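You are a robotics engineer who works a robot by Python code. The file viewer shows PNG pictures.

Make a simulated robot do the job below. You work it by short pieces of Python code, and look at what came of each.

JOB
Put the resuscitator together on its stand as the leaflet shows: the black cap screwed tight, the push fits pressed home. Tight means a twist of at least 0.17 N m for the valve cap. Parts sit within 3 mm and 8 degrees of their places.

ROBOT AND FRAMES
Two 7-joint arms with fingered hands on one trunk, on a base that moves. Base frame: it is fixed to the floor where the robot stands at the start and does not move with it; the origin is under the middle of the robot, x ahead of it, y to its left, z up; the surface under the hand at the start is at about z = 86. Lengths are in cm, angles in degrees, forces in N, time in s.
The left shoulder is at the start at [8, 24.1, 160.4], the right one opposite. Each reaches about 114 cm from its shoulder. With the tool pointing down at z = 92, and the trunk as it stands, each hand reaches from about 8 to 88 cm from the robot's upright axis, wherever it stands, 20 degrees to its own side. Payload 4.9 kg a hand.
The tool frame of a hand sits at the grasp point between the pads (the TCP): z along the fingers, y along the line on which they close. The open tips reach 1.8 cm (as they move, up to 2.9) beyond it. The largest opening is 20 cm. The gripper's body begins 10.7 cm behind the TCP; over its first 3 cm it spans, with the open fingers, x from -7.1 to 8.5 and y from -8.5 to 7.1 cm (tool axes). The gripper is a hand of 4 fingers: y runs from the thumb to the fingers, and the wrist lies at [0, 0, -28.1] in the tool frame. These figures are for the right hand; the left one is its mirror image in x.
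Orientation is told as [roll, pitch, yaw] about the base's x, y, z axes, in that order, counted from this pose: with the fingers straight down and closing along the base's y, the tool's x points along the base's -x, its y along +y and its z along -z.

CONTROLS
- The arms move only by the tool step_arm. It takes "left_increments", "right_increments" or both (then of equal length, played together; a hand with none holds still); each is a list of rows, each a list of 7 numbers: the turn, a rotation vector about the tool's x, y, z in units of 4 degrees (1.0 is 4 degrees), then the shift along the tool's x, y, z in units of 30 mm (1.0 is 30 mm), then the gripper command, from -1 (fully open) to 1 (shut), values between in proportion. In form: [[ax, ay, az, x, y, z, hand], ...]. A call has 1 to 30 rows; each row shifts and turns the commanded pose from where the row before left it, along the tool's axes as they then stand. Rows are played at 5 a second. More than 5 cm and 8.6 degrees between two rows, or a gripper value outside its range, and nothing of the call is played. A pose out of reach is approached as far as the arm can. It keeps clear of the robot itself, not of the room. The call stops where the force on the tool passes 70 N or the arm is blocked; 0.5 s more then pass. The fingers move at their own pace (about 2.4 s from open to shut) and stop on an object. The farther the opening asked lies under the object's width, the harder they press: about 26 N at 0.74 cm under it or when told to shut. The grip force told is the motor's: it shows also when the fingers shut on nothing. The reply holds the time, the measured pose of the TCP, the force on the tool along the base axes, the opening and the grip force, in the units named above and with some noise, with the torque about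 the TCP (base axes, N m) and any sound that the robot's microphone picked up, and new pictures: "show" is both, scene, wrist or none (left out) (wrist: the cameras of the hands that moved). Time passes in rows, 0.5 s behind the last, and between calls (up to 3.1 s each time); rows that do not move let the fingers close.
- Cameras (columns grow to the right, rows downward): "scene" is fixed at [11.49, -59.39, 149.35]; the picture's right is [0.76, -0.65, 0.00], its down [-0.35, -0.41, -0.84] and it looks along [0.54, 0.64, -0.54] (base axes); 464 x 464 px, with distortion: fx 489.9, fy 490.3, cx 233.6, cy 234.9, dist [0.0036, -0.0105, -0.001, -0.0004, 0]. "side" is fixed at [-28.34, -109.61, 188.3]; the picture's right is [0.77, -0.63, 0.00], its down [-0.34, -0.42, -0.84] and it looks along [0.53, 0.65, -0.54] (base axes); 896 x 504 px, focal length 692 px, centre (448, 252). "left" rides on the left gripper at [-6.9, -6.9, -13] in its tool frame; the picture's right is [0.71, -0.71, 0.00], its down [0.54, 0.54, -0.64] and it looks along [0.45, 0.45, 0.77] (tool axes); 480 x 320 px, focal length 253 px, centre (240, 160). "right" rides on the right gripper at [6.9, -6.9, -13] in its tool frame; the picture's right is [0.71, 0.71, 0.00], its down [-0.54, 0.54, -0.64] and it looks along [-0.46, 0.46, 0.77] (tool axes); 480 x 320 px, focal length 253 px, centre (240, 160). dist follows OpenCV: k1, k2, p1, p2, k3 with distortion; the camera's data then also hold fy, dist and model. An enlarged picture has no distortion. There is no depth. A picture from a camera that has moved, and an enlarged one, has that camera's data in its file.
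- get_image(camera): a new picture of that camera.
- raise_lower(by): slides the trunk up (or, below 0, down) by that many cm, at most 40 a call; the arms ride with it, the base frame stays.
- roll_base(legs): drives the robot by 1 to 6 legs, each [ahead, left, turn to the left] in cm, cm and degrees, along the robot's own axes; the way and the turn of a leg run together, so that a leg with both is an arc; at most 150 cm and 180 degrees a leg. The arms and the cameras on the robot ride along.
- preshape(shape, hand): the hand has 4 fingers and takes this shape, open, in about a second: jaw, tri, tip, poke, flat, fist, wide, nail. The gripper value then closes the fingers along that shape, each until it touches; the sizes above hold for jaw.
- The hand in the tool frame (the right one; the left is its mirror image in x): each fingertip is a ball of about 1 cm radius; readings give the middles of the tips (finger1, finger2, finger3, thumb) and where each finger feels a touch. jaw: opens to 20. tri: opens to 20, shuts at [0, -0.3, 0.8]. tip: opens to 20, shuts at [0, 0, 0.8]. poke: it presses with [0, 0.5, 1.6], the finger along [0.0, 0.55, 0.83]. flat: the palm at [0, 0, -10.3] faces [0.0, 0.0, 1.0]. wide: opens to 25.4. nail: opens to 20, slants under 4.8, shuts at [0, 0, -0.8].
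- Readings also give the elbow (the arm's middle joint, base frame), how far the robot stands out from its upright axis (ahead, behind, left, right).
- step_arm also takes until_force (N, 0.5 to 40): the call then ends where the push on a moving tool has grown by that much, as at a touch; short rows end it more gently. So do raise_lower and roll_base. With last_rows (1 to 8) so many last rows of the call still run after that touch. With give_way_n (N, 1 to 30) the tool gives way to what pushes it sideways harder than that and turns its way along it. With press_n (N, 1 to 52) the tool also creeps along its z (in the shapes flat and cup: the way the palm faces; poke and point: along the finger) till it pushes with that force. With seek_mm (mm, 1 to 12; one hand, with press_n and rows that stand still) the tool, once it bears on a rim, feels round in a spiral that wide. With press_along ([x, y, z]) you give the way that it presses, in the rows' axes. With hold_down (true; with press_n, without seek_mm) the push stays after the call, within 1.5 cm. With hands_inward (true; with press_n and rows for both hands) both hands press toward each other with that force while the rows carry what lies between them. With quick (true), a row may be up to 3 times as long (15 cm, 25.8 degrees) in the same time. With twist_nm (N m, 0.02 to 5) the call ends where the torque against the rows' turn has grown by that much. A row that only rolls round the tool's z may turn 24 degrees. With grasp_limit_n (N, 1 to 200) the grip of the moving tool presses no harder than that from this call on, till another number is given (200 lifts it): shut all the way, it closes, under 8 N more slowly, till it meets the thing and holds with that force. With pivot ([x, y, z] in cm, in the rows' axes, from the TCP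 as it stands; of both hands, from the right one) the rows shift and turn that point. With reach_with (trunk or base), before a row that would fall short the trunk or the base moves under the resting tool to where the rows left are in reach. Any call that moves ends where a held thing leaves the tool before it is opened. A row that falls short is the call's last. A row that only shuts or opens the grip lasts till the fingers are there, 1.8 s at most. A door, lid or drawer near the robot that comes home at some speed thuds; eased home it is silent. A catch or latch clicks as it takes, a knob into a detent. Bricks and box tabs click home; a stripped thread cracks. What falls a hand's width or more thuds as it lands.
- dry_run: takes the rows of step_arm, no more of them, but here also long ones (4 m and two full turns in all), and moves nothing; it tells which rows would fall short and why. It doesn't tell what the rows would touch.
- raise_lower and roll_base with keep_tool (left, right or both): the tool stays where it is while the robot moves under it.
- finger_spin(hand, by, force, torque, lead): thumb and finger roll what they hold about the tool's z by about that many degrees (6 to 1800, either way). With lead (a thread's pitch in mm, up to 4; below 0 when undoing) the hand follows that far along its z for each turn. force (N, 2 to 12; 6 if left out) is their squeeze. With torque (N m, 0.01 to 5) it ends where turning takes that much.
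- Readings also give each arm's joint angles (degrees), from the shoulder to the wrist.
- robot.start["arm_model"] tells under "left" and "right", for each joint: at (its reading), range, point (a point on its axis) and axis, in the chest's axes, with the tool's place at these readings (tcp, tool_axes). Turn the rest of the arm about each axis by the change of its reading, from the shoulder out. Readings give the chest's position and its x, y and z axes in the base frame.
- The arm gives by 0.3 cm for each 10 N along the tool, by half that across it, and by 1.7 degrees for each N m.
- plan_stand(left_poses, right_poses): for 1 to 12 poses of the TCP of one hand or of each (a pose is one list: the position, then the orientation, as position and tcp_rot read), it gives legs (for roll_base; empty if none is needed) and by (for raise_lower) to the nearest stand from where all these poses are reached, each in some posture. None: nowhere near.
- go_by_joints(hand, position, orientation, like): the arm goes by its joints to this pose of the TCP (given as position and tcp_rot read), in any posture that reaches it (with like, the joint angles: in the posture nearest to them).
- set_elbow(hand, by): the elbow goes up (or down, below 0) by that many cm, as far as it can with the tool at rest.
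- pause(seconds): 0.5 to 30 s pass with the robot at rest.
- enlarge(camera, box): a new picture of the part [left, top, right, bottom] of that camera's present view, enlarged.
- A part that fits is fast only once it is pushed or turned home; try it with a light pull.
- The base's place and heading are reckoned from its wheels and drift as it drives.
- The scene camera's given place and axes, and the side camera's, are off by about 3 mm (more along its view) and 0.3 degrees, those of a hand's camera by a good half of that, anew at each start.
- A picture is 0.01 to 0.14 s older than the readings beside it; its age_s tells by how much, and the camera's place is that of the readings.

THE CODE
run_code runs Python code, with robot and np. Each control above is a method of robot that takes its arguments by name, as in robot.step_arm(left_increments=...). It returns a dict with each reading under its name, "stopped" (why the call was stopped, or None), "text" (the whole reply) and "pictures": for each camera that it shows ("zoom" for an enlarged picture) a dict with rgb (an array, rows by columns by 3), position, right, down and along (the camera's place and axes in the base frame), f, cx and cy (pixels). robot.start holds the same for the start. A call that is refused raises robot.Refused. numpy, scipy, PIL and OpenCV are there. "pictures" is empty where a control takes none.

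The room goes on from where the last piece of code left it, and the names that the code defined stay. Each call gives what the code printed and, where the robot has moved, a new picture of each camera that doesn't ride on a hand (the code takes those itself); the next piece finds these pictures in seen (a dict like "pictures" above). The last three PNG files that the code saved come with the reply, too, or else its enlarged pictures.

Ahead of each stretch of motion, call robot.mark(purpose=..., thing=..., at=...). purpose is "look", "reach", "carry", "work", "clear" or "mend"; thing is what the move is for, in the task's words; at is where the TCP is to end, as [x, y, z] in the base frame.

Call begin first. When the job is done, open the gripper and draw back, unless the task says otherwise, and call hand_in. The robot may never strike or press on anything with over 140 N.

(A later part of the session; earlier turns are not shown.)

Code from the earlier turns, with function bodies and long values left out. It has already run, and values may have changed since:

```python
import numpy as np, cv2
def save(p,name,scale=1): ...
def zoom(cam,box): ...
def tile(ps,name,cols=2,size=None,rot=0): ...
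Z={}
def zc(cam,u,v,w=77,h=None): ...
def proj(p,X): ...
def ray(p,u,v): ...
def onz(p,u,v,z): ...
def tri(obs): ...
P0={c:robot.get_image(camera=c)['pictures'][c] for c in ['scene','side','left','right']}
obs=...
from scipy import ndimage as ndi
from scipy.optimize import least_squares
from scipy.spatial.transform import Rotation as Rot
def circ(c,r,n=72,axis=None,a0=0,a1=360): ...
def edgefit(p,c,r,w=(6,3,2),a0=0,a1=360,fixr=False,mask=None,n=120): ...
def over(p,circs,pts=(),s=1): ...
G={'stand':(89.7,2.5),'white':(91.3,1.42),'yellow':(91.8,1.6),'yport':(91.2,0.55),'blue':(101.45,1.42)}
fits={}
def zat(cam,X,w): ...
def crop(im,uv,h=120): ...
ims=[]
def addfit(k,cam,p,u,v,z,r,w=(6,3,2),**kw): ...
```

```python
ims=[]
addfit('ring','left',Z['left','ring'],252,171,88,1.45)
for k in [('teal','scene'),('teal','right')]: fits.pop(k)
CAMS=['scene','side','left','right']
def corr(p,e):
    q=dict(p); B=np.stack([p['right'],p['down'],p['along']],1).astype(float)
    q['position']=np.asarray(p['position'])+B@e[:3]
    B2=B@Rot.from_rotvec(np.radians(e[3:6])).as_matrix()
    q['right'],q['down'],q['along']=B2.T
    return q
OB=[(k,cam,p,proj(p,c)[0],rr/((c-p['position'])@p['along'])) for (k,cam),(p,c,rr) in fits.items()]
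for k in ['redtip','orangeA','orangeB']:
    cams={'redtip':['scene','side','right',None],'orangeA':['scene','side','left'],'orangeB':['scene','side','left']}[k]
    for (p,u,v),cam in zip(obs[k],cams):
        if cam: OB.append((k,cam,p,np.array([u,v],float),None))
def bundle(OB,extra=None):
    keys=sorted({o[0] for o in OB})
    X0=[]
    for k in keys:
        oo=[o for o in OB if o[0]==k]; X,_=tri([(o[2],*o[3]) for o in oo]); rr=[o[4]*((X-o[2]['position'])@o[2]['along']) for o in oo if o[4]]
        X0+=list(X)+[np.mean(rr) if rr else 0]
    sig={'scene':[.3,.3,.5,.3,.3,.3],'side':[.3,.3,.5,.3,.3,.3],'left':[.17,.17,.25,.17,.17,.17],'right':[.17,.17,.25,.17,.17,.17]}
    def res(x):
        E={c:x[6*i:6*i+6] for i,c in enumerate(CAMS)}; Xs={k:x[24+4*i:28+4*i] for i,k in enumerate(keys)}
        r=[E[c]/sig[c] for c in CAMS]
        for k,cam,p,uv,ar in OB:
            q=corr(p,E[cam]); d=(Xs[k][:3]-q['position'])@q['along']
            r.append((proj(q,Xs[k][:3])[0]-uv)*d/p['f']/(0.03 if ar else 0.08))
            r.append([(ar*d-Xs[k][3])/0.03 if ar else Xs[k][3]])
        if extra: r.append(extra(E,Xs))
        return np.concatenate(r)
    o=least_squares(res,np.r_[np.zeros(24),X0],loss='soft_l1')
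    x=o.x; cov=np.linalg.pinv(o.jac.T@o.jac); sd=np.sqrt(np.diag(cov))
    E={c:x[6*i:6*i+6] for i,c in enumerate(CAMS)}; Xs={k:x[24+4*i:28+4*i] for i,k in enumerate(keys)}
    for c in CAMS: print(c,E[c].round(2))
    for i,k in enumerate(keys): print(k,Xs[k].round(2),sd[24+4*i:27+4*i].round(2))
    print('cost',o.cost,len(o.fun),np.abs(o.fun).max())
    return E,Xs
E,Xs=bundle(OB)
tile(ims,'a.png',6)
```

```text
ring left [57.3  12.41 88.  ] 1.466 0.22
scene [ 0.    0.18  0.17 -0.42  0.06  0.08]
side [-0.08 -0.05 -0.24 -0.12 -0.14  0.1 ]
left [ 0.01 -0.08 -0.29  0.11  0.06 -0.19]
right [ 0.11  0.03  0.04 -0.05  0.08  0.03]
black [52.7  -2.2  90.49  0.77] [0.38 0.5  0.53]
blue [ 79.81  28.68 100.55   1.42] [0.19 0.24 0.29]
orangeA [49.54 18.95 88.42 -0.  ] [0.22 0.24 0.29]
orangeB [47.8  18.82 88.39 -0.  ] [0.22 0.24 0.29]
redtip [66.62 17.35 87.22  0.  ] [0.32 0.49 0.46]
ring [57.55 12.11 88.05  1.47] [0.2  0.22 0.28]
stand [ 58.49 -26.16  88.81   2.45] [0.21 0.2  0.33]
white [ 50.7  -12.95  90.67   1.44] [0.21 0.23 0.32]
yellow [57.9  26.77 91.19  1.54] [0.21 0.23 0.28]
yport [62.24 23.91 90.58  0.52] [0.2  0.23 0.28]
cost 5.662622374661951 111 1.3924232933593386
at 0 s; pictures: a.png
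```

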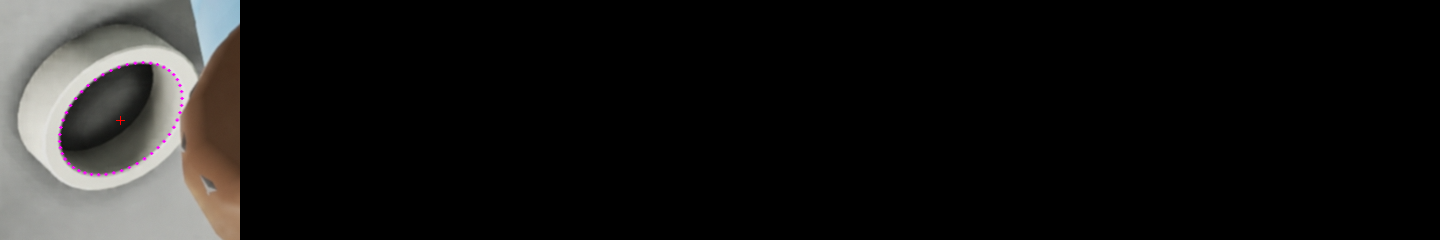

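```python
def C(cam,k): return corr(Z[cam,k],E[cam])
def sil(p,xy,u,v):
    """pixel on a silhouette of a body of revolution -> (r,z) at closest approach"""
    o,d=ray(p,u,v); t=((np.asarray(xy)-o[:2])@d[:2])/(d[:2]@d[:2]); X=o+t*d
    return round(float(np.linalg.norm(X[:2]-xy)),2),round(float(X[2]),2)
def front(p,xy,r,u,v,far=False):
    o,d=ray(p,u,v); a=d[:2]@d[:2]; b=2*(o[:2]-xy)@d[:2]; c=(o[:2]-xy)@(o[:2]-xy)-r*r
    t=(-b+(1 if far else -1)*np.sqrt(b*b-4*a*c))/(2*a); return round(float((o+t*d)[2]),2)
p=C('scene','white'); xy=Xs['white'][:2]
print('white spigot',sil(p,xy,611-464,165),sil(p,xy,783-464,160),'body',sil(p,xy,589-464,225),sil(p,xy,805-464,215))
print(' shoulder z',front(p,xy,1.9,233,255),front(p,xy,2.4,233,276),'bottom',front(p,xy,2.4,233,376),' seat',front(p,xy,1.44,233,149,True))
p=C('scene','stand'); xy=Xs['stand'][:2]
print('stand ring',sil(p,xy,154,200),sil(p,xy,320,210),'plate',sil(p,xy,36,215),sil(p,xy,434,270))
print(' ring foot',front(p,xy,2.9,230,286),'plate top',front(p,xy,7,215,386),'bottom',front(p,xy,7,213,401))
p=C('scene','blue'); xy=Xs['blue'][:2]
print('blue neck',sil(p,xy,188,1005-928),sil(p,xy,279,1005-928),'belly',sil(p,xy,136,1150-928),sil(p,xy,341,1160-928),'foot',sil(p,xy,188,1310-928),sil(p,xy,296,1305-928))
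print(' neck base',front(p,xy,1.85,235,1067-928),'bottom',front(p,xy,2.35,242,1339-928),'foot top',front(p,xy,2.35,242,1290-928), 'rings',[front(p,xy,4.3,238,v-928) for v in (1175,1206,1236)])
p=C('scene','yellow'); xy=Xs['yellow'][:2]
print('yellow top',sil(p,xy,561-464,178),sil(p,xy,702-464,170),'body',sil(p,xy,565-464,240),sil(p,xy,713-464,240),'foot',sil(p,xy,601-464,305),sil(p,xy,693-464,300))
print(' shoulder',front(p,xy,2.2,175,247),'body bottom',front(p,xy,2.2,178,301),'seat',front(p,xy,1.54,170,182,True))
xy=Xs['yport'][:2]
print(' port',sil(p,xy,778-464,180),sil(p,xy,843-464,178),'bottom',front(p,xy,1.0,820-464,262))
p=C('scene','black'); xy=Xs['black'][:2]
print('black spigot',sil(p,xy,186,615-464),sil(p,xy,278,612-464),'collar',sil(p,xy,173,678-464),sil(p,xy,297,675-464),'body',sil(p,xy,130,700-464),sil(p,xy,343,700-464))
print(' collar top',front(p,xy,1.1,235,700-464),'body top',front(p,xy,2.55,237,757-464),'bottom',front(p,xy,2.55,240,811-464))
```

```text
white spigot (1.89, 90.36) (1.88, 90.49) body (2.4, 88.58) (2.39, 88.86)
 shoulder z 89.47 89.35 bottom 86.28  seat 89.39
stand ring (2.84, 87.87) (2.87, 88.9) plate (6.95, 86.75) (6.96, 87.78)
 ring foot 87.35 plate top 87.11 bottom 86.35
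blue neck (1.83, 100.38) (1.86, 100.3) belly (4.21, 93.98) (4.35, 93.32) foot (2.29, 86.22) (2.38, 86.34)
 neck base 98.44 bottom 86.04 foot top 88.42 rings [94.82, 93.41, 92.03]
yellow top (2.03, 91.22) (2.06, 90.97) body (2.15, 89.08) (2.17, 88.51) foot (1.34, 86.64) (1.39, 86.45)
 shoulder 89.88 body bottom 88.01 seat 89.87
 port (0.93, 90.57) (0.98, 90.45) bottom 88.2
black spigot (1.08, 90.55) (1.13, 90.49) collar (1.47, 88.61) (1.53, 88.49) body (2.54, 88.04) (2.63, 87.67)
 collar top 88.73 body top 88.21 bottom 86.49
at 0 s; pictures: none, as the robot has not moved
```

```python
ims=[]
p=C('scene','green')
c,r,e=edgefit(p,onz(p,689-464,717-464,86.7),1.3,w=(6,3,2),a0=150,a1=330); print('green disc',c,r,e); gxy=c[:2]; ims.append(over(p,[(c,r)],[c]))
print(' stem',sil(p,gxy,663-464,665-464),sil(p,gxy,708-464,665-464),'top',sil(p,gxy,222,199),'stem foot',front(p,gxy,.56,223,727-464),'bottom',front(p,gxy,1.3,226,752-464))
p=C('scene','orange')
c,r,e=edgefit(p,onz(p,233,708-464,86.7),1.4,w=(6,3,2),a0=150,a1=330); print('orange disc',c,r,e); oxy=c[:2]; ims.append(over(p,[(c,r)],[c]))
print(' stem',sil(p,oxy,197,700-464),sil(p,oxy,263,695-464),'top',sil(p,oxy,224,656-464),'cyl top',front(p,oxy,.88,230,696-464),'foot',front(p,oxy,.88,232,724-464),'bottom',front(p,oxy,1.4,235,744-464))
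p=C('scene','teal'); q=C('right','teal')
X,e=tri([(p,229,184),(q,252,199)]); print('teal',X,e); txy=X[:2]
print(' rim',sil(p,txy,111,205),sil(p,txy,348,205),'foot',sil(p,txy,170,330),sil(p,txy,285,325),'bottom',front(p,txy,1.5,228,366),'foot top',front(p,txy,1.5,228,312))
ims.append(over(p,[(X,2.6)],[X])); ims.append(over(q,[(X,2.6)],[X]))
tile(ims,'a.png',2)
p=corr(P0['scene'],E['scene']); q=corr(P0['side'],E['side']); pr=corr(P0['right'],E['right'])
print('leaflet bottom corners',onz(p,225,241,86.3),onz(p,387,333,86.3),'back',onz(p,437,288,86.3))
print('top left',tri([(p,272,114),(q,487,143)]))
print('table corners',onz(p,26,277,86.2),onz(pr,115,125,86.2),onz(corr(P0['left'],E['left']),135,18,86.2))
print('tray corners',[onz(p,u,v,87.2).round(1) for u,v in [(43,270),(153,375),(274,293),(160,220)]])
for k,(u,v,z) in {'disc':(148,241,87.5),'cyl':(227,292,87.5),'sring':(168,335,87.5)}.items(): print(k,onz(p,u,v,z).round(1))
```

```text
green disc [56.08239551  6.77059913 86.7       ] 1.381230217781244 0.22334455006813206
 stem (0.58, 88.37) (0.59, 88.27) top (0.02, 88.38) stem foot 86.69 bottom 86.44
orange disc [48.67973728 18.91614274 86.7       ] 1.4640334975324032 0.23130241902999715
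 stem (0.9, 87.09) (0.86, 86.91) top (0.02, 88.4) cyl top 87.67 foot 86.73 bottom 86.43
teal [63.51608322 -2.58314929 91.28608197] [0.06283331102169692, 0.06283331102168478]
 rim (3.02, 90.7) (3.0, 90.86) foot (1.49, 86.6) (1.49, 86.85) bottom 86.65 foot top 88.42
leaflet bottom corners [70.64895048 13.13352117 86.3       ] [ 73.8939077  -28.52241705  86.3       ] back [ 92.25431848 -27.56945717  86.3       ]
top left (array([ 87.77145902,  16.78242866, 111.44266894]), [0.009705480411043202, 0.009705480411039843])
table corners [30.80095142 29.74714008 86.2       ] [ 95.21737137 -37.41481486  86.2       ] [90.01568839 34.20177522 86.2       ]
tray corners [array([34.1, 28.4, 87.2]), array([ 36.4, -10.1,  87.2]), array([65.5, -8.2, 87.2]), array([63.6, 29.3, 87.2])]
disc [56.3 23.  87.5]
cyl [58.4 -2.2 87.5]
sring [43.1 -4.5 87.5]
at 0 s; pictures: a.png
```

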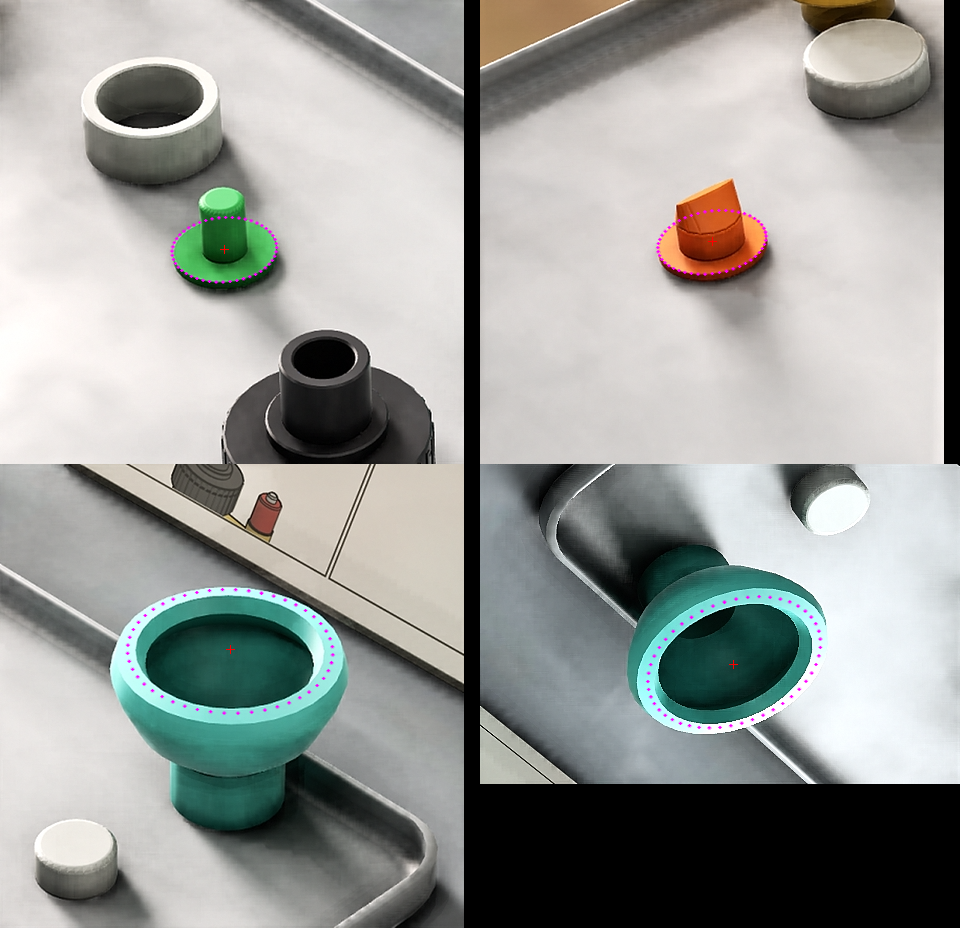

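```python
for h in ['left','right']:
    m=robot.start['arm_model'][h]; print(h,m)
R0=np.diag([-1.,1,-1])
def Rm(rpy): return Rot.from_euler('xyz',rpy,degrees=True).as_matrix()@R0
def rpy(R): return Rot.from_matrix(R@R0).as_euler('xyz',degrees=True)
S={'last':robot.start,'g':{'left':-1.,'right':-1.}}
def pose(h,r=None):
    r=r or S['last']; return np.array(r[h+'_position'],float),Rm(r[h+'_tcp_rot'])
def gw(w): return float(np.clip(1-w/10,-1,1))
def rows_from(p,R,poses,gs):
    out=[]
    for (q,Q),g in zip(poses,gs):
        rv=np.degrees(Rot.from_matrix(R.T@Q).as_rotvec())/4; sh=R.T@(q-p)/3
        out.append([float(a) for a in [*rv,*sh,g]]); p,R=q,Q
    return out
def path(p,R,wps,vmax=4.0,wmax=7.5,n=None,blend=4.0,ease=True):
    """smooth path through waypoints [(pos,R)], corners rounded; returns list of poses"""
    Ps=[np.array(p,float)]+[np.array(w[0],float) for w in wps]; Rs=[R]+[w[1] for w in wps]
    dp=[];dq=[];L=[0]
    for i in range(len(Ps)-1):
        ang=np.degrees(Rot.from_matrix(Rs[i].T@Rs[i+1]).magnitude())
        L.append(L[-1]+max(np.linalg.norm(Ps[i+1]-Ps[i])/vmax,ang/wmax,1e-3))
    L=np.array(L); from scipy.spatial.transform import Slerp
    sl=Slerp(L,Rot.from_matrix(np.array(Rs))); Ps=np.array(Ps)
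    T=L[-1]; N=n or int(np.ceil(T+(2.5 if ease else 0)))
    t=np.linspace(0,1,N*20+1)
    a=min(0.5,2.5/N) if ease else 1e-6
    v=np.minimum(1,np.minimum(t,1-t)/a+1e-9); s=np.r_[0,np.cumsum((v[1:]+v[:-1])/2)]; s=s/s[-1]*T; s=np.clip(s[20::20],0,T)
    out=[]
    for si in s:
        b=min(blend/vmax,si,T-si); ss=np.clip(si+np.linspace(-b,b,15),0,T)
        out.append((np.array([np.interp(ss,L,Ps[:,k]).mean() for k in range(3)]),sl(ss).mean().as_matrix()))
    return out
def dry(h,targets,start=None):
    p,R=start or pose(h)
    rows=rows_from(p,R,[(np.array(t[0],float),Rm(t[1])) for t in targets],[S['g'][h]]*len(targets))
    return robot.dry_run(**{h+'_increments':rows})['text']
print(dry('right',[([50.7,-12.95,98],[0,0,0]),([50.7,-12.95,90],[0,0,0]),([58.5,-26.2,92],[0,0,0]),([56,6.8,95],[0,0,0]),([56,6.8,88],[0,0,0]),([57.9,26.8,100],[0,0,0]),([57.9,26.8,91],[0,0,0]),([58.5,-26.2,116],[0,0,0])]))
print(dry('left',[([79.8,28.7,108],[0,0,0]),([79.8,28.7,96],[0,0,0]),([70,28.7,110],[0,0,0]),([58.5,-26.2,106],[0,0,0]),([58.5,-26.2,100],[0,0,0])]))
```

```text
left {'at': [-4.55, 37.62, 8.98, 78.89, -6.05, -115.81, 84.75], 'range': [[-107.0, 107.0], [-66.0, 124.0], [-147.0, 147.0], [2.0, 147.0], [-164.0, 164.0], [-115.0, 115.0], [-172.0, 172.0]], 'point': [[7.14, 24.31, 11.05], [7.2, 24.3, 0.02], [15.42, 23.63, -10.56], [37.86, 22.48, -32.75], [51.5, 23.3, -30.58], [76.56, 25.63, -18.13], [76.62, 25.62, -25.13]], 'axis': [[-0.005, 0.0013, 1.0], [-0.0794, -0.9968, 0.0009], [-0.6125, 0.0494, 0.7889], [0.0444, -0.9943, 0.0968], [-0.8925, -0.083, -0.4434], [0.0915, -0.9958, 0.0024], [-0.009, 0.0016, 1.0]], 'slides': [False, False, False, False, False, False, False], 'tcp': [76.81, 25.58, -46.2], 'tool_axes': [[-1.0, 0.0001, -0.009], [0.0001, 1.0, -0.0016], [0.009, -0.0016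, -1.0]]}
right {'at': [58.5, 79.65, -101.37, 104.07, 76.89, -81.57, -42.4], 'range': [[-107.0, 107.0], [-66.0, 124.0], [-147.0, 147.0], [2.0, 147.0], [-164.0, 164.0], [-115.0, 115.0], [-172.0, 172.0]], 'point': [[7.14, -23.88, 11.11], [7.2, -23.89, 0.08], [14.11, -35.15, -2.28], [33.61, -59.17, -8.58], [45.34, -52.35, -11.35], [64.1, -31.85, -15.34], [64.17, -31.87, -22.34]], 'axis': [[0.005, -0.0013, -1.0], [-0.8526, -0.5226, -0.0036], [0.515, -0.839, -0.176], [0.2552, -0.0459, 0.9658], [0.6686, 0.73, -0.142], [0.7382, -0.6746, 0.0077], [0.0089, -0.0018, -1.0]], 'slides': [False, False, False, False, False, False, False], 'tcp': [64.35, -31.9, -43.41], 'tool_axes': [[-1.0, 0.0004, -0.0089], [0.0004, 1.0, -0.0018], [0.0089, -0.0018, -1.0]]}
right hand would fall short: row 6, 7, 8 (row 6: the arm would meet the other arm; short by 10.1 cm and 0.0 degrees; another posture of the arm reaches the last pose; with reach_with the robot looks for a place from which the rows are in reach)
right fingertips at the last pose, as now bent (base frame): [[47.4, -26.0, 115.3], [58.3, -15.1, 115.3], [69.2, -26.0, 115.3], [58.3, -37.0, 115.3]]
left hand would fall short: row 4, 5 (row 4: the arm would meet the other arm; short by 2.2 cm and 0.0 degrees; the last pose is in reach with the trunk moved by 5.0 cm; with reach_with the robot looks for a place from which the rows are in reach)
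left fingertips at the last pose, as now bent (base frame): [[69.4, -26.1, 99.4], [58.4, -15.1, 99.4], [47.4, -26.1, 99.4], [58.5, -37.1, 99.4]]
at 0 s; pictures: scene, side
```

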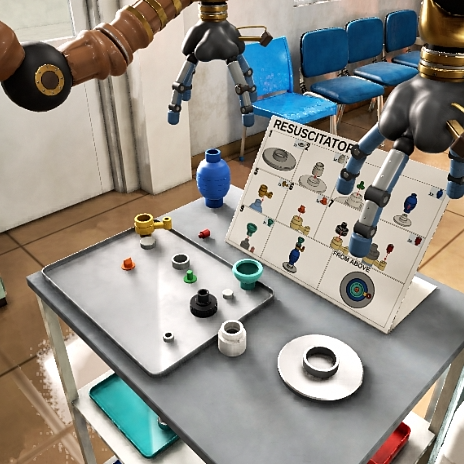

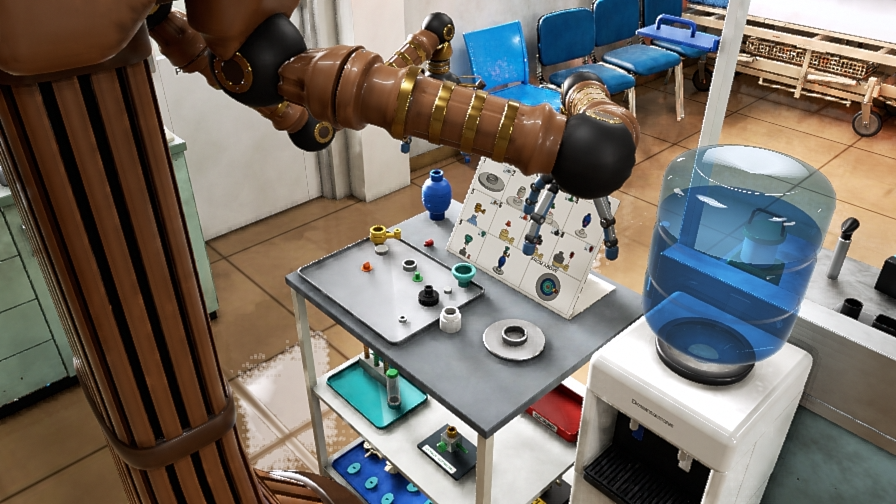

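```python
CMD={}
def rep(r,hs=('right',)):
    S['last']=r
    print('t',r['time'],'stopped:',r['stopped'])
    for h in hs:
        print(h,r[h+'_position'],r[h+'_tcp_rot'],'F',r[h+'_force'],'T',r[h+'_wrist_torque'],'w',r[h+'_gripper_width'],'gf',r[h+'_grasp_force'])
        print('  tips',r[h+'_fingertips'],'J',r[h+'_joint angles'])
    known=('time','left_position','left_tcp','left_force:','left_wrist','left_gr','left_shape','left_fingertips','left_joint','left_elbow','right_position','right_tcp','right_force:','right_wrist','right_gr','right_shape','right_fingertips','right_joint','right_elbow','trunk','robot x','stands','chest')
    for l in r['text'].split('\n'):
        if not l.startswith(known): print('  |',l)
def cur(h): return CMD.get(h) or pose(h)
def mk(h,wps,w=None,gfrac=(0,1),hold=0,**kw):
    p,R=cur(h)
    wps=[(np.array(a,float),Rm(b) if np.shape(b)==(3,) else b) for a,b in wps]
    ps=path(p,R,wps,**kw); ps+= [ps[-1]]*hold
    g0=S['g'][h]; g1=g0 if w is None else gw(w); n=len(ps)
    gs=[g0+(g1-g0)*np.clip(((i+1)/n-gfrac[0])/(gfrac[1]-gfrac[0]),0,1) for i in range(n)]
    return rows_from(p,R,ps,gs),ps[-1],g1
def play(d,**kw):
    n=max(len(v[0]) for v in d.values())
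    a={h+'_increments':v[0]+[[0]*6+[v[2]]]*(n-len(v[0])) for h,v in d.items()}
    r=robot.step_arm(**a,**kw)
    special=any(k in kw for k in('press_n','give_way_n','seek_mm'))
    for h,v in d.items():
        S['g'][h]=v[2]; CMD[h]=None if (r['stopped'] or special) else v[1]
    rep(r,tuple(d)); return r
def go(h,wps,w=None,gfrac=(0,1),hold=0,pk={},**kw):
    return play({h:mk(h,wps,w,gfrac,hold,**pk)},**kw)
def still(h,n=1,w=None,**kw):
    g=S['g'][h] if w is None else gw(w)
    return play({h:([[0]*6+[g]]*n,cur(h),g)},**kw)
def zw(cam,X,w):
    return corr(zat(cam,X,w),E[cam])
W=Xs['white'][:3].copy()
robot.mark(purpose='reach',thing='white inlet housing',at=[50.7,-12.95,91.2])
r=go('right',[([W[0],W[1],101],[0,0,0]),([W[0],W[1],96],[0,0,0])],w=7.5)
p=robot.get_image(camera='right')['pictures']['right']; save(p,'a.png',2)
q=zw('right',W,100); c,rr,e=edgefit(q,W,1.44,w=(14,5,2)); print(c,rr,e); A1=(q,c,rr)
tile([over(q,[(c,rr)],[W]),zw('scene',[W[0],W[1],96],130)],'b.png')
```

```text
t 3.5 stopped: None
right [50.65, -12.78, 96.08] [0.1, 0.1, 0.0] F [0.3, 0.1, -0.8] T [0.02, 0.04, 0.0] w 7.45 gf 0.0
  tips [[4.77, 0.06, 0.82], [0.04, 4.75, 0.82], [-4.66, 0.06, 0.86], [0.0, -4.66, 0.81]] J [47.9, 60.6, -119.0, 109.4, 51.5, -76.3, -15.9]
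  | right joints allow a turn about the tool's z of: [240.0, -180.0]
[ 50.61449275 -12.72924079  90.66668706] 1.4551912251245036 0.14713666202372835
at 3 s; pictures: scene, side, a.png, b.png
```

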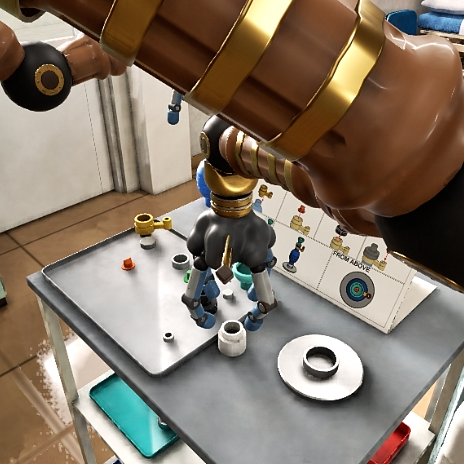

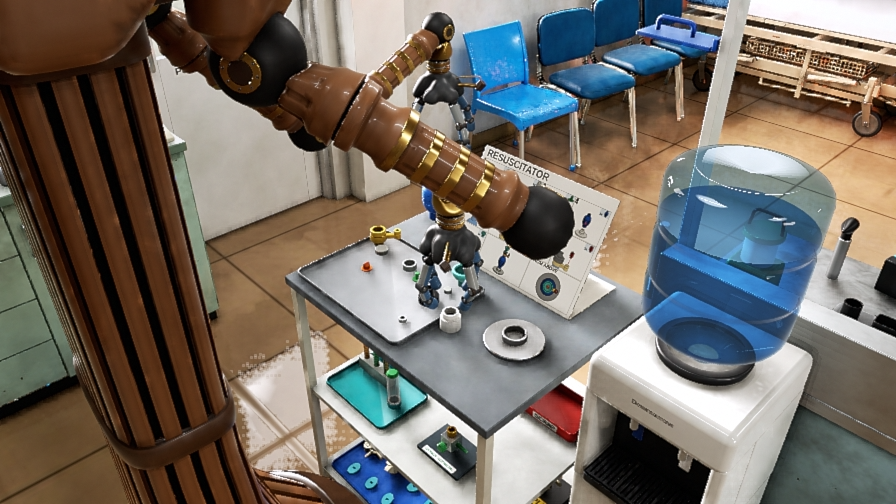

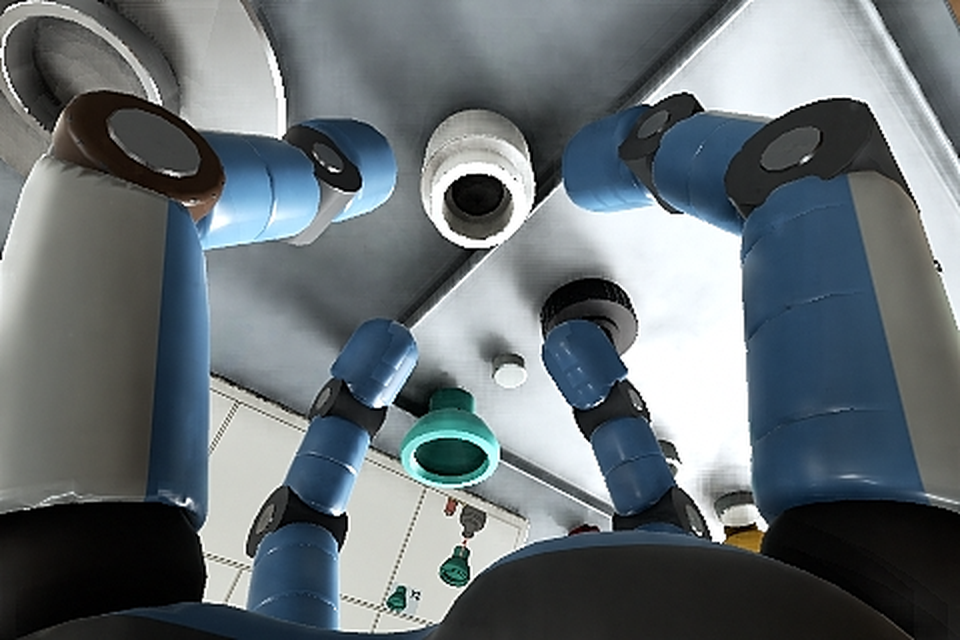

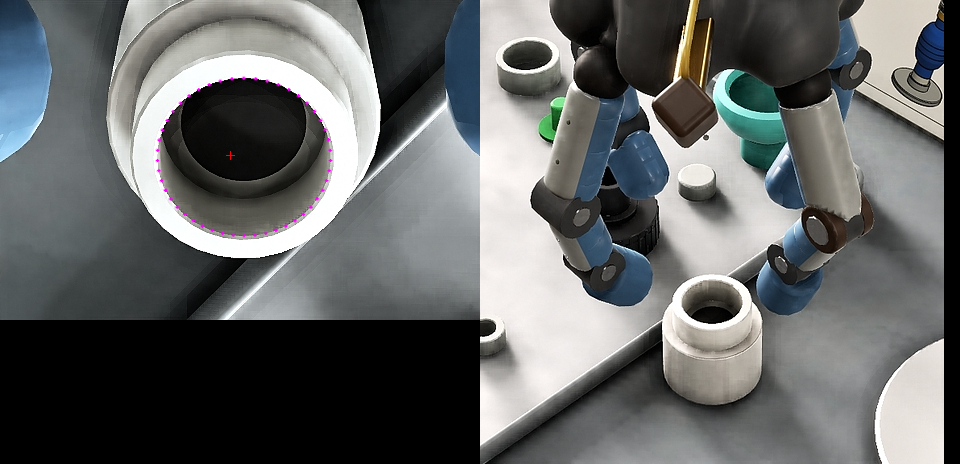

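```python
print(r['text'])
for i in range(4):
    g=robot.get_image(camera='right'); print(g['pictures']['right']['position'],g['pictures']['right']['along'],list(g.keys()))
print(robot.start['right_position'], P0['right']['position'])
ims=[]
q0=zat('right',[63.5,-2.6,91.3],100); ims.append(over(corr(q0,E['right']),[([63.5,-2.6,91.3],2.6)]))
q0=zat('right',Xs['stand'][:3],120); ims.append(over(corr(q0,E['right']),[(Xs['stand'][:3],2.45)]))
q0=zat('scene',Xs['stand'][:3],100); c,rr,e=edgefit(corr(q0,E['scene']),Xs['stand'][:3],2.45); print(c,rr)
tile(ims,'a.png')
```

```text
time: 3.5
left_position: [77.93, 25.37, 113.46]
left_tcp_rot: [0.1, 0.1, -0.1]
left_force: [-0.2, -0.9, 0.3]
left_wrist_torque: [0.03, -0.03, 0.01]
left_gripper_width: 20.0
left_grasp_force: 0.1
left_shape: jaw
left_fingertips: [[-10.9, 0.03, 0.79], [0.01, 10.98, 0.8], [11.03, -0.03, 0.75], [-0.02, -11.05, 0.84]]
left_joint angles: [-4.6, 37.7, 8.9, 78.8, -6.1, -115.9, 84.8]
left_elbow: [38.54, 22.27, 127.47]
right_position: [50.65, -12.78, 96.08]
right_tcp_rot: [0.1, 0.1, 0.0]
right_force: [0.3, 0.1, -0.8]
right_wrist_torque: [0.02, 0.04, 0.0]
right_gripper_width: 7.45
right_grasp_force: 0.0
right_shape: jaw
right_fingertips: [[4.77, 0.06, 0.82], [0.04, 4.75, 0.82], [-4.66, 0.06, 0.86], [0.0, -4.66, 0.81]]
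right_joint angles: [47.9, 60.6, -119.0, 109.4, 51.5, -76.3, -15.9]
right_elbow: [35.92, -49.85, 136.63]
right joints allow a turn about the tool's z of: [240.0, -180.0]
trunk travel left (down, up): [-62.2, 21.8]
robot x, y, heading: [-0.02, -0.23, 0.1]
stands out: [90.0, 30.0, 37.4, 57.1]
chest position: [0.71, -0.18, 160.3]
chest axes: [[1.0, 0.0, -0.0047], [0.0, 1.0, 0.0005], [0.0047, -0.0005, 1.0]]
[ 43.83 -19.63 109.17] [ 0.4534  0.4557 -0.7661] ['stopped', 'text', 'taken', 'pictures']
[ 43.83 -19.63 109.17] [ 0.4534  0.4557 -0.7661] ['stopped', 'text', 'taken', 'pictures']
[ 43.83 -19.63 109.17] [ 0.4534  0.4557 -0.7661] ['stopped', 'text', 'taken', 'pictures']
[ 43.83 -19.63 109.17] [ 0.4534  0.4557 -0.7661] ['stopped', 'text', 'taken', 'pictures']
[65.58, -32.26, 116.24] [ 58.76 -39.19 129.12]
[ 58.4953705  -26.15060888  88.80730256] 2.450329603205591
at 3 s; pictures: a.png
```

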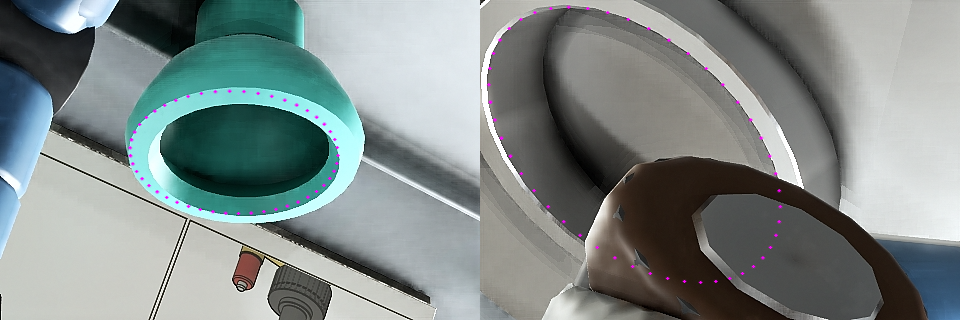

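```python
LOG=[]
def logcam(h):
    p=robot.get_image(camera=h)['pictures'][h]; LOG.append((h,*pose(h),{k:v for k,v in p.items() if k!='rgb'})); return p
LOG.append(('right',*pose('right',robot.start),P0['right'])); LOG.append(('left',*pose('left',robot.start),P0['left']))
logcam('right')
def sight(k,cam,X,r,w=100,ww=(14,5,2),add=True,**kw):
    p=zat(cam,X,w); q=corr(p,E[cam]); c,rr,e=edgefit(q,X,r,w=ww,**kw)
    uv=proj(q,c)[0]; ar=rr/((c-q['position'])@q['along'])
    if add: OB.append((k,cam,p,uv,ar))
    print(k,cam,c.round(2),round(rr,3),round(e,2))
    return over(q,[(c,rr)],[X]),c,rr
im,_,_=sight('white','right',W,1.44)
im2,_,_=sight('stand','right',Xs['stand'][:3],2.45,w=140,mask=lambda e:(e[:,1]<130))
tile([im,im2],'a.png')
E,Xs=bundle(OB)
```

```text
white right [ 50.61 -12.73  90.67] 1.456 0.21
stand right [ 58.52 -26.14  88.81] 2.48 0.44
scene [-0.09  0.14  0.04 -0.43  0.02  0.12]
side [-0.1  -0.06 -0.5  -0.11 -0.19  0.15]
left [-0.01  0.03 -0.22  0.03  0.05 -0.2 ]
right [-0.02 -0.02  0.24 -0.03  0.35  0.29]
black [52.64 -2.   90.41  0.77] [0.37 0.48 0.5 ]
blue [ 79.71  28.82 100.58   1.42] [0.17 0.21 0.25]
orangeA [49.41 19.1  88.43  0.  ] [0.17 0.21 0.26]
orangeB [47.66 18.97 88.41  0.  ] [0.17 0.22 0.26]
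redtip [66.61 17.65 87.11 -0.  ] [0.27 0.38 0.42]
ring [57.42 12.25 88.05  1.47] [0.17 0.2  0.24]
stand [ 58.44 -26.03  88.71   2.45] [0.21 0.2  0.24]
white [ 50.66 -12.74  90.54   1.44] [0.2  0.2  0.26]
yellow [57.78 26.92 91.21  1.54] [0.17 0.21 0.25]
yport [62.12 24.06 90.59  0.52] [0.17 0.2  0.25]
cost 8.797819736507975 117 2.0491522365760626
at 3 s; pictures: a.png
```

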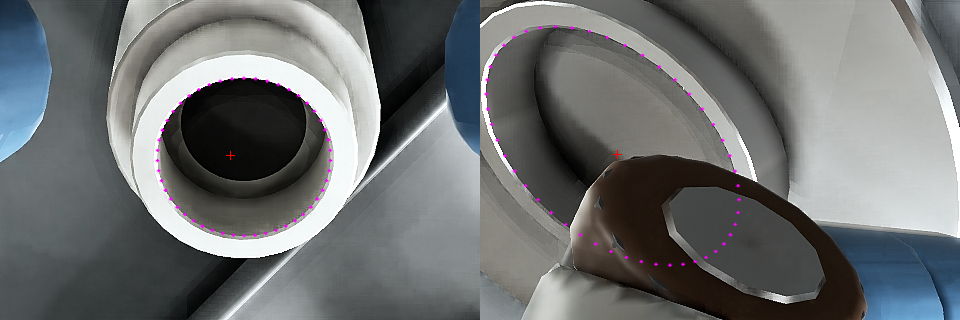

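```python
def meas(h):
    """TCP estimate: mean of the reading and of the hand camera's reported place"""
    p,R=pose(h); c=robot.get_image(camera=h)['pictures'][h]
    off=np.array([6.9 if h=='right' else -6.9,-6.9,-13])
    return (p+np.asarray(c['position'])-R@off)/2,R
def sync(h):
    p,R=meas(h); CMD[h]=(p,CMD[h][1] if CMD.get(h) else R); return p
print(sync('right'))
r=go('right',[([50.66,-12.74,89.55],[0,0,0])],w=6.2,pk=dict(vmax=2.5))
r=still('right',2,w=0,grasp_limit_n=20)
logcam('right')
q=zw('right',[50.66,-12.74,90.55],200); 
tile([over(q,[([50.66,-12.74,90.55],1.44)]),zw('scene',[50.66,-12.74,90],77)],'a.png')
```

```text
[ 50.67866064 -12.74366062  96.12501979]
t 5.1 stopped: None
right [50.53, -12.89, 89.51] [0.1, 0.2, 0.0] F [1.0, 0.2, 0.5] T [0.01, -0.02, -0.01] w 6.02 gf 0.2
  tips [[3.97, 0.0, 0.8], [-0.01, 3.97, 0.82], [-4.03, -0.03, 0.87], [-0.01, -4.13, 0.91]] J [46.7, 56.6, -122.3, 101.3, 48.3, -70.7, -18.0]
  | right joints allow a turn about the tool's z of: [240.0, -180.0]
t 6.5 stopped: None
right [50.54, -12.89, 89.51] [0.1, 0.1, 0.0] F [-0.3, 0.9, -0.8] T [0.03, -0.01, -0.02] w 4.15 gf 20.3
  tips [[2.88, 0.08, 0.8], [-0.06, 3.22, 0.77], [-3.04, 0.09, 0.8], [0.0, -2.92, 0.76]] J [46.7, 56.6, -122.3, 101.3, 48.3, -70.7, -18.0]
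  | left_mean force: [-0.16, -0.28, -0.13]
  | right_mean force: [0.23, -0.29, 0.35]
  | right_touch: [[2.27, 0.17, 0.78], [-0.13, 2.5, 0.77], [-2.44, 0.03, 0.84], [0.09, -2.18, 0.84]]
  | right joints allow a turn about the tool's z of: [240.0, -180.0]
at 7 s; pictures: scene, side, a.png
```

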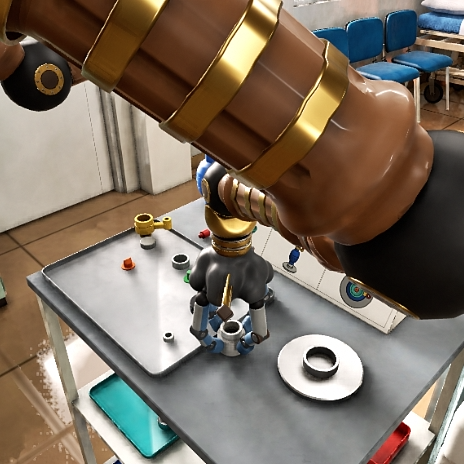

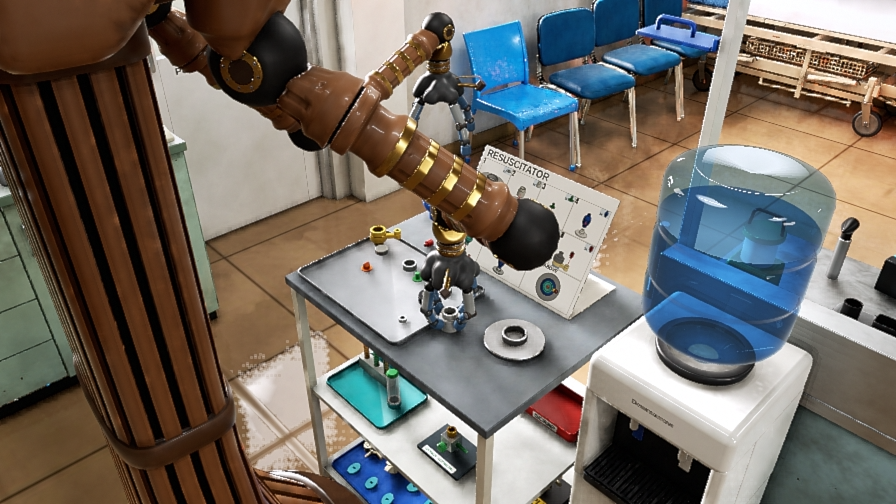

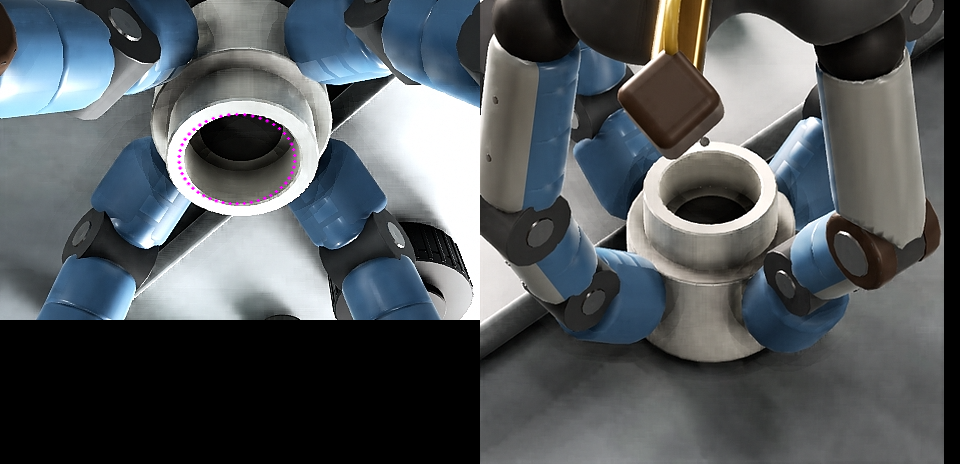

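```python
print(sync('right'), pose('right')[0])
im,c0,_=sight('w','right',[50.66,-12.74,90.55],1.44,w=140,add=False)
im2,c1,_=sight('w','scene',[50.66,-12.74,90.55],1.44,w=70,add=False,ww=(6,3,2))
held0=(CMD['right'][0].copy(),c0,c1)
off=c0-CMD['right'][0]; print('off',off)
ST=Xs['stand'][:3].copy()
tgt=np.array([ST[0]-off[0],ST[1]-off[1],92.9])
robot.mark(purpose='carry',thing='white inlet housing',at=[float(tgt[0]),float(tgt[1]),90.6])
p=CMD['right'][0]
r=go('right',[([p[0],p[1],95],[0,0,0]),([tgt[0],tgt[1],95],[0,0,0]),(tgt,[0,0,0])],pk=dict(vmax=2.8,blend=2))
p=sync('right'); print(p); logcam('right')
im,c2,_=sight('w','right',p+off,1.44,w=200,add=False,ww=(6,3,2))
im2,c3,_=sight('w','scene',p+off,1.44,w=77,add=False,ww=(8,3,2))
q=zw('scene',ST+[0,0,1],60); q2=zw('right',ST,160)
tile([im,im2,over(q,[(ST,2.45),(ST,2.86),(c3-[0,0,4.4],2.38)]),over(q2,[(ST,2.86)])],'a.png')
```

```text
[ 50.57866064 -12.82366062  89.46501979] [ 50.54 -12.89  89.51]
w right [ 50.56 -12.65  90.55] 1.447 0.19
w scene [ 50.64 -12.53  90.55] 1.476 0.39
off [-0.01777688  0.17114355  1.08498021]
t 8.7 stopped: stopped in row 9 (right hand): the held thing left the tool; the commanded pose is now the measured one
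right [56.39, -23.01, 95.14] [0.1, 0.1, 0.0] F [-0.5, 0.2, 0.4] T [0.01, -0.01, 0.0] w 2.35 gf 0.1
  tips [[2.16, 0.01, 0.83], [0.01, 2.2, 0.68], [-2.07, 0.07, 0.8], [-0.02, -2.04, 0.88]] J [54.3, 64.7, -119.0, 102.1, 57.1, -70.0, -29.7]
  | right joints allow a turn about the tool's z of: [250.0, -160.0]
  | heard: thud
  | stopped in row 9 (right hand): the held thing left the tool; the commanded pose is now the measured one
[ 56.47366064 -22.97366062  95.04501979]
w right [ 56.37 -22.82  96.13] 1.297 0.29
w scene [ 56.56 -22.71  96.13] 1.474 0.22
at 9 s; pictures: scene, side, a.png
```

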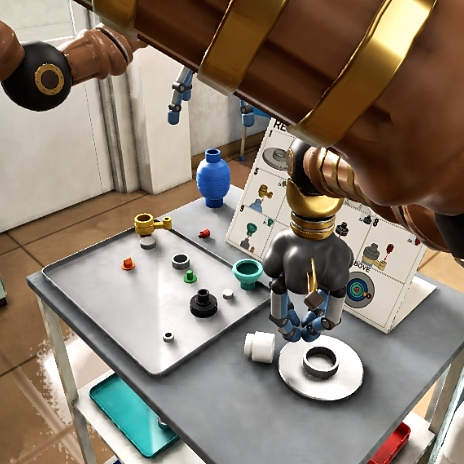

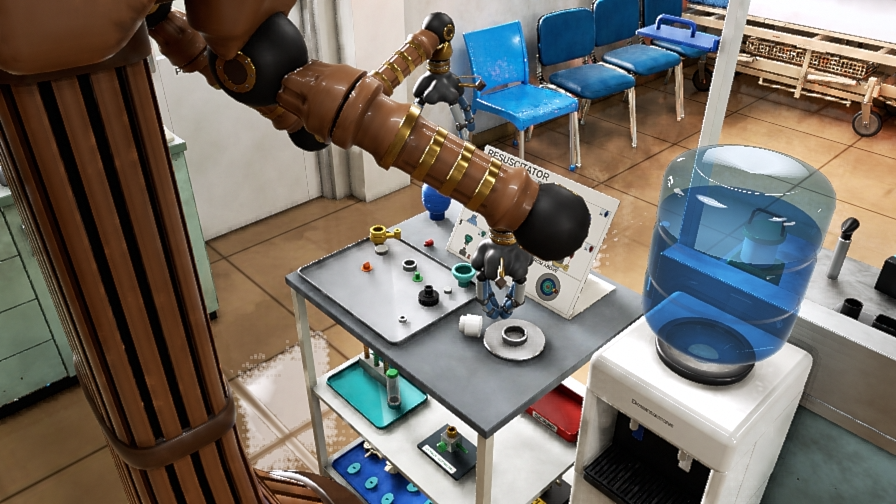

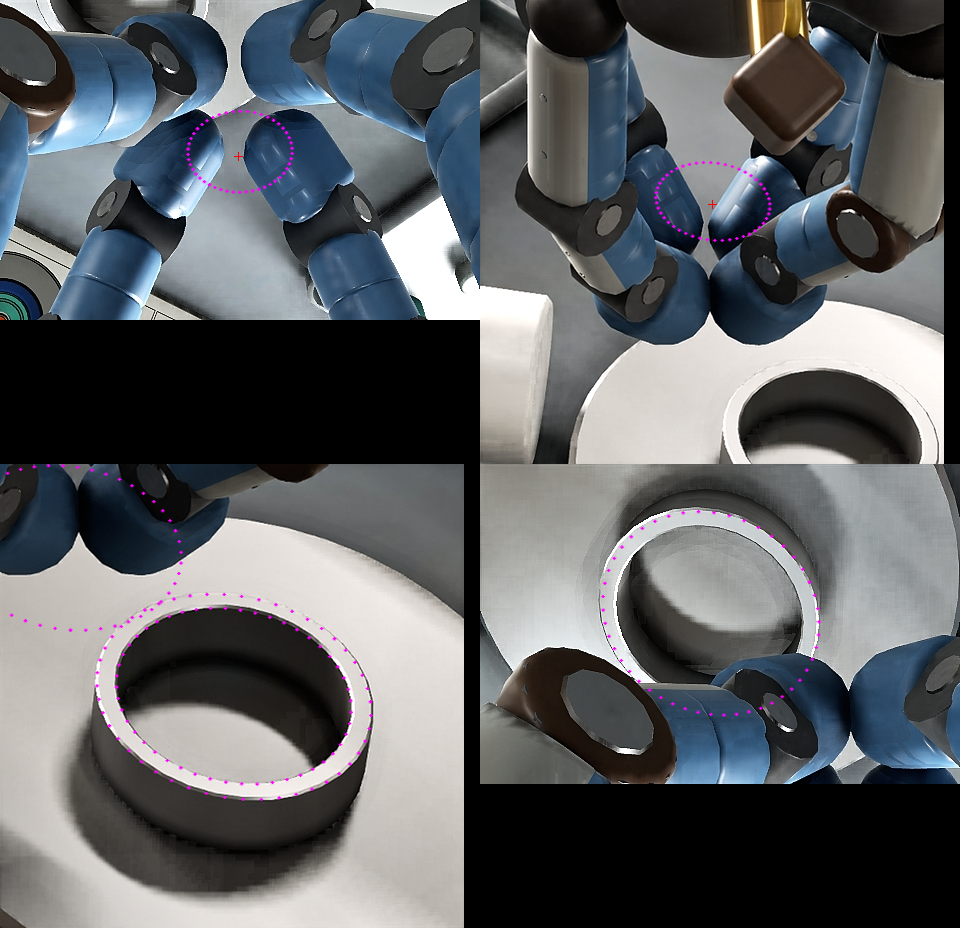

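```python
p=robot.get_image(camera='right')['pictures']['right']; save(p,'a.png',2)
Zs=corr(zc('scene',262,347,60),E['scene']); Zd=corr(zc('side',472,325,130),E['side'])
tile([Zs,Zd['rgb'][:,196:700]],'b.png')
print(onz(Zs,232,232,88.5))
```

```text
[ 52.86438224 -17.87766845  88.5       ]
at 9 s; pictures: a.png, b.png
```

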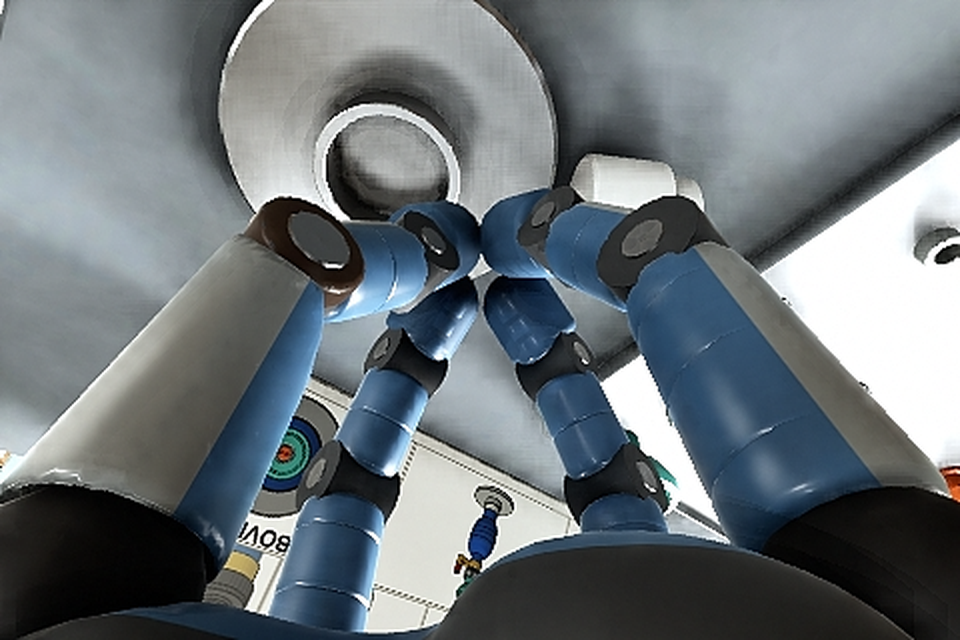

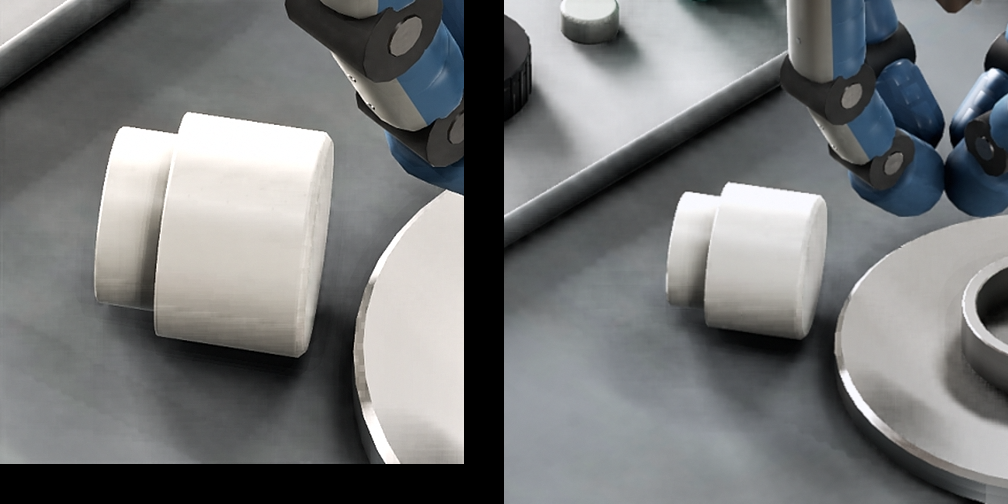

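```python
def sph(q,c,r): return (c,r,c-q['position'])
p,R=meas('right')
q=zw('right',p+R@[0,0,0.8],160); q2=zw('scene',p+R@[0,0,0.8],70)
tips=np.array(S['last']['right_fingertips'])
ims=[over(q,[sph(q,p+R@t,1.0) for t in tips],s=1.5),over(q2,[sph(q2,p+R@t,1.0) for t in tips],s=1.5)]
# lying housing
A=onz(Zs,317,245,88.5); B=onz(Zs,109,215,88.5); Sx=onz(Zs,170,224,88.5)
print(A,B,Sx,np.linalg.norm(B-A),np.degrees(np.arctan2(*(B-A)[1::-1])))
ax=(B-A)/np.linalg.norm(B-A)
ims.append(over(Zs,[(A,2.39,ax),(A+3.1*ax,2.39,ax),(A+4.4*ax,1.89,ax)]))
q3=zw('right',A+2*ax,120)
ims.append(over(q3,[(A,2.39,ax),(A+3.1*ax,2.39,ax),(A+4.4*ax,1.89,ax)]))
tile(ims,'a.png')
sd=corr(robot.get_image(camera='side')['pictures']['side'],E['side']); pr=corr(P0['right'],E['right'])
for n_,(u,v) in {'table near corner':(486,437),'table far right':(650,298),'table left':(286,276)}.items(): print(n_,onz(sd,u,v,86.1))
for z in (85,95,105): print(z,[onz(sd,u,v,z).round(0) for u,v in [(592,358),(745,435),(812,355)]])
save(zc('side',640,380,300),'b.png')
```

```text
[ 54.00043911 -19.34904546  88.5       ] [ 51.16873586 -15.76806809  88.5       ] [ 52.00051643 -16.82943081  88.5       ] 4.565297605914077 128.3356315649896
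table near corner [ 34.79998222 -42.86525314  86.1       ]
table far right [ 95.45571533 -35.34623142  86.1       ]
table left [30.90285036 30.01317406 86.1       ]
85 [array([ 69., -40.,  85.]), array([ 75., -74.,  85.]), array([107., -70.,  85.])]
95 [array([ 59., -47.,  95.]), array([ 65., -77.,  95.]), array([ 94., -74.,  95.])]
105 [array([ 50., -54., 105.]), array([ 55., -81., 105.]), array([ 81., -78., 105.])]
at 9 s; pictures: a.png, b.png
```

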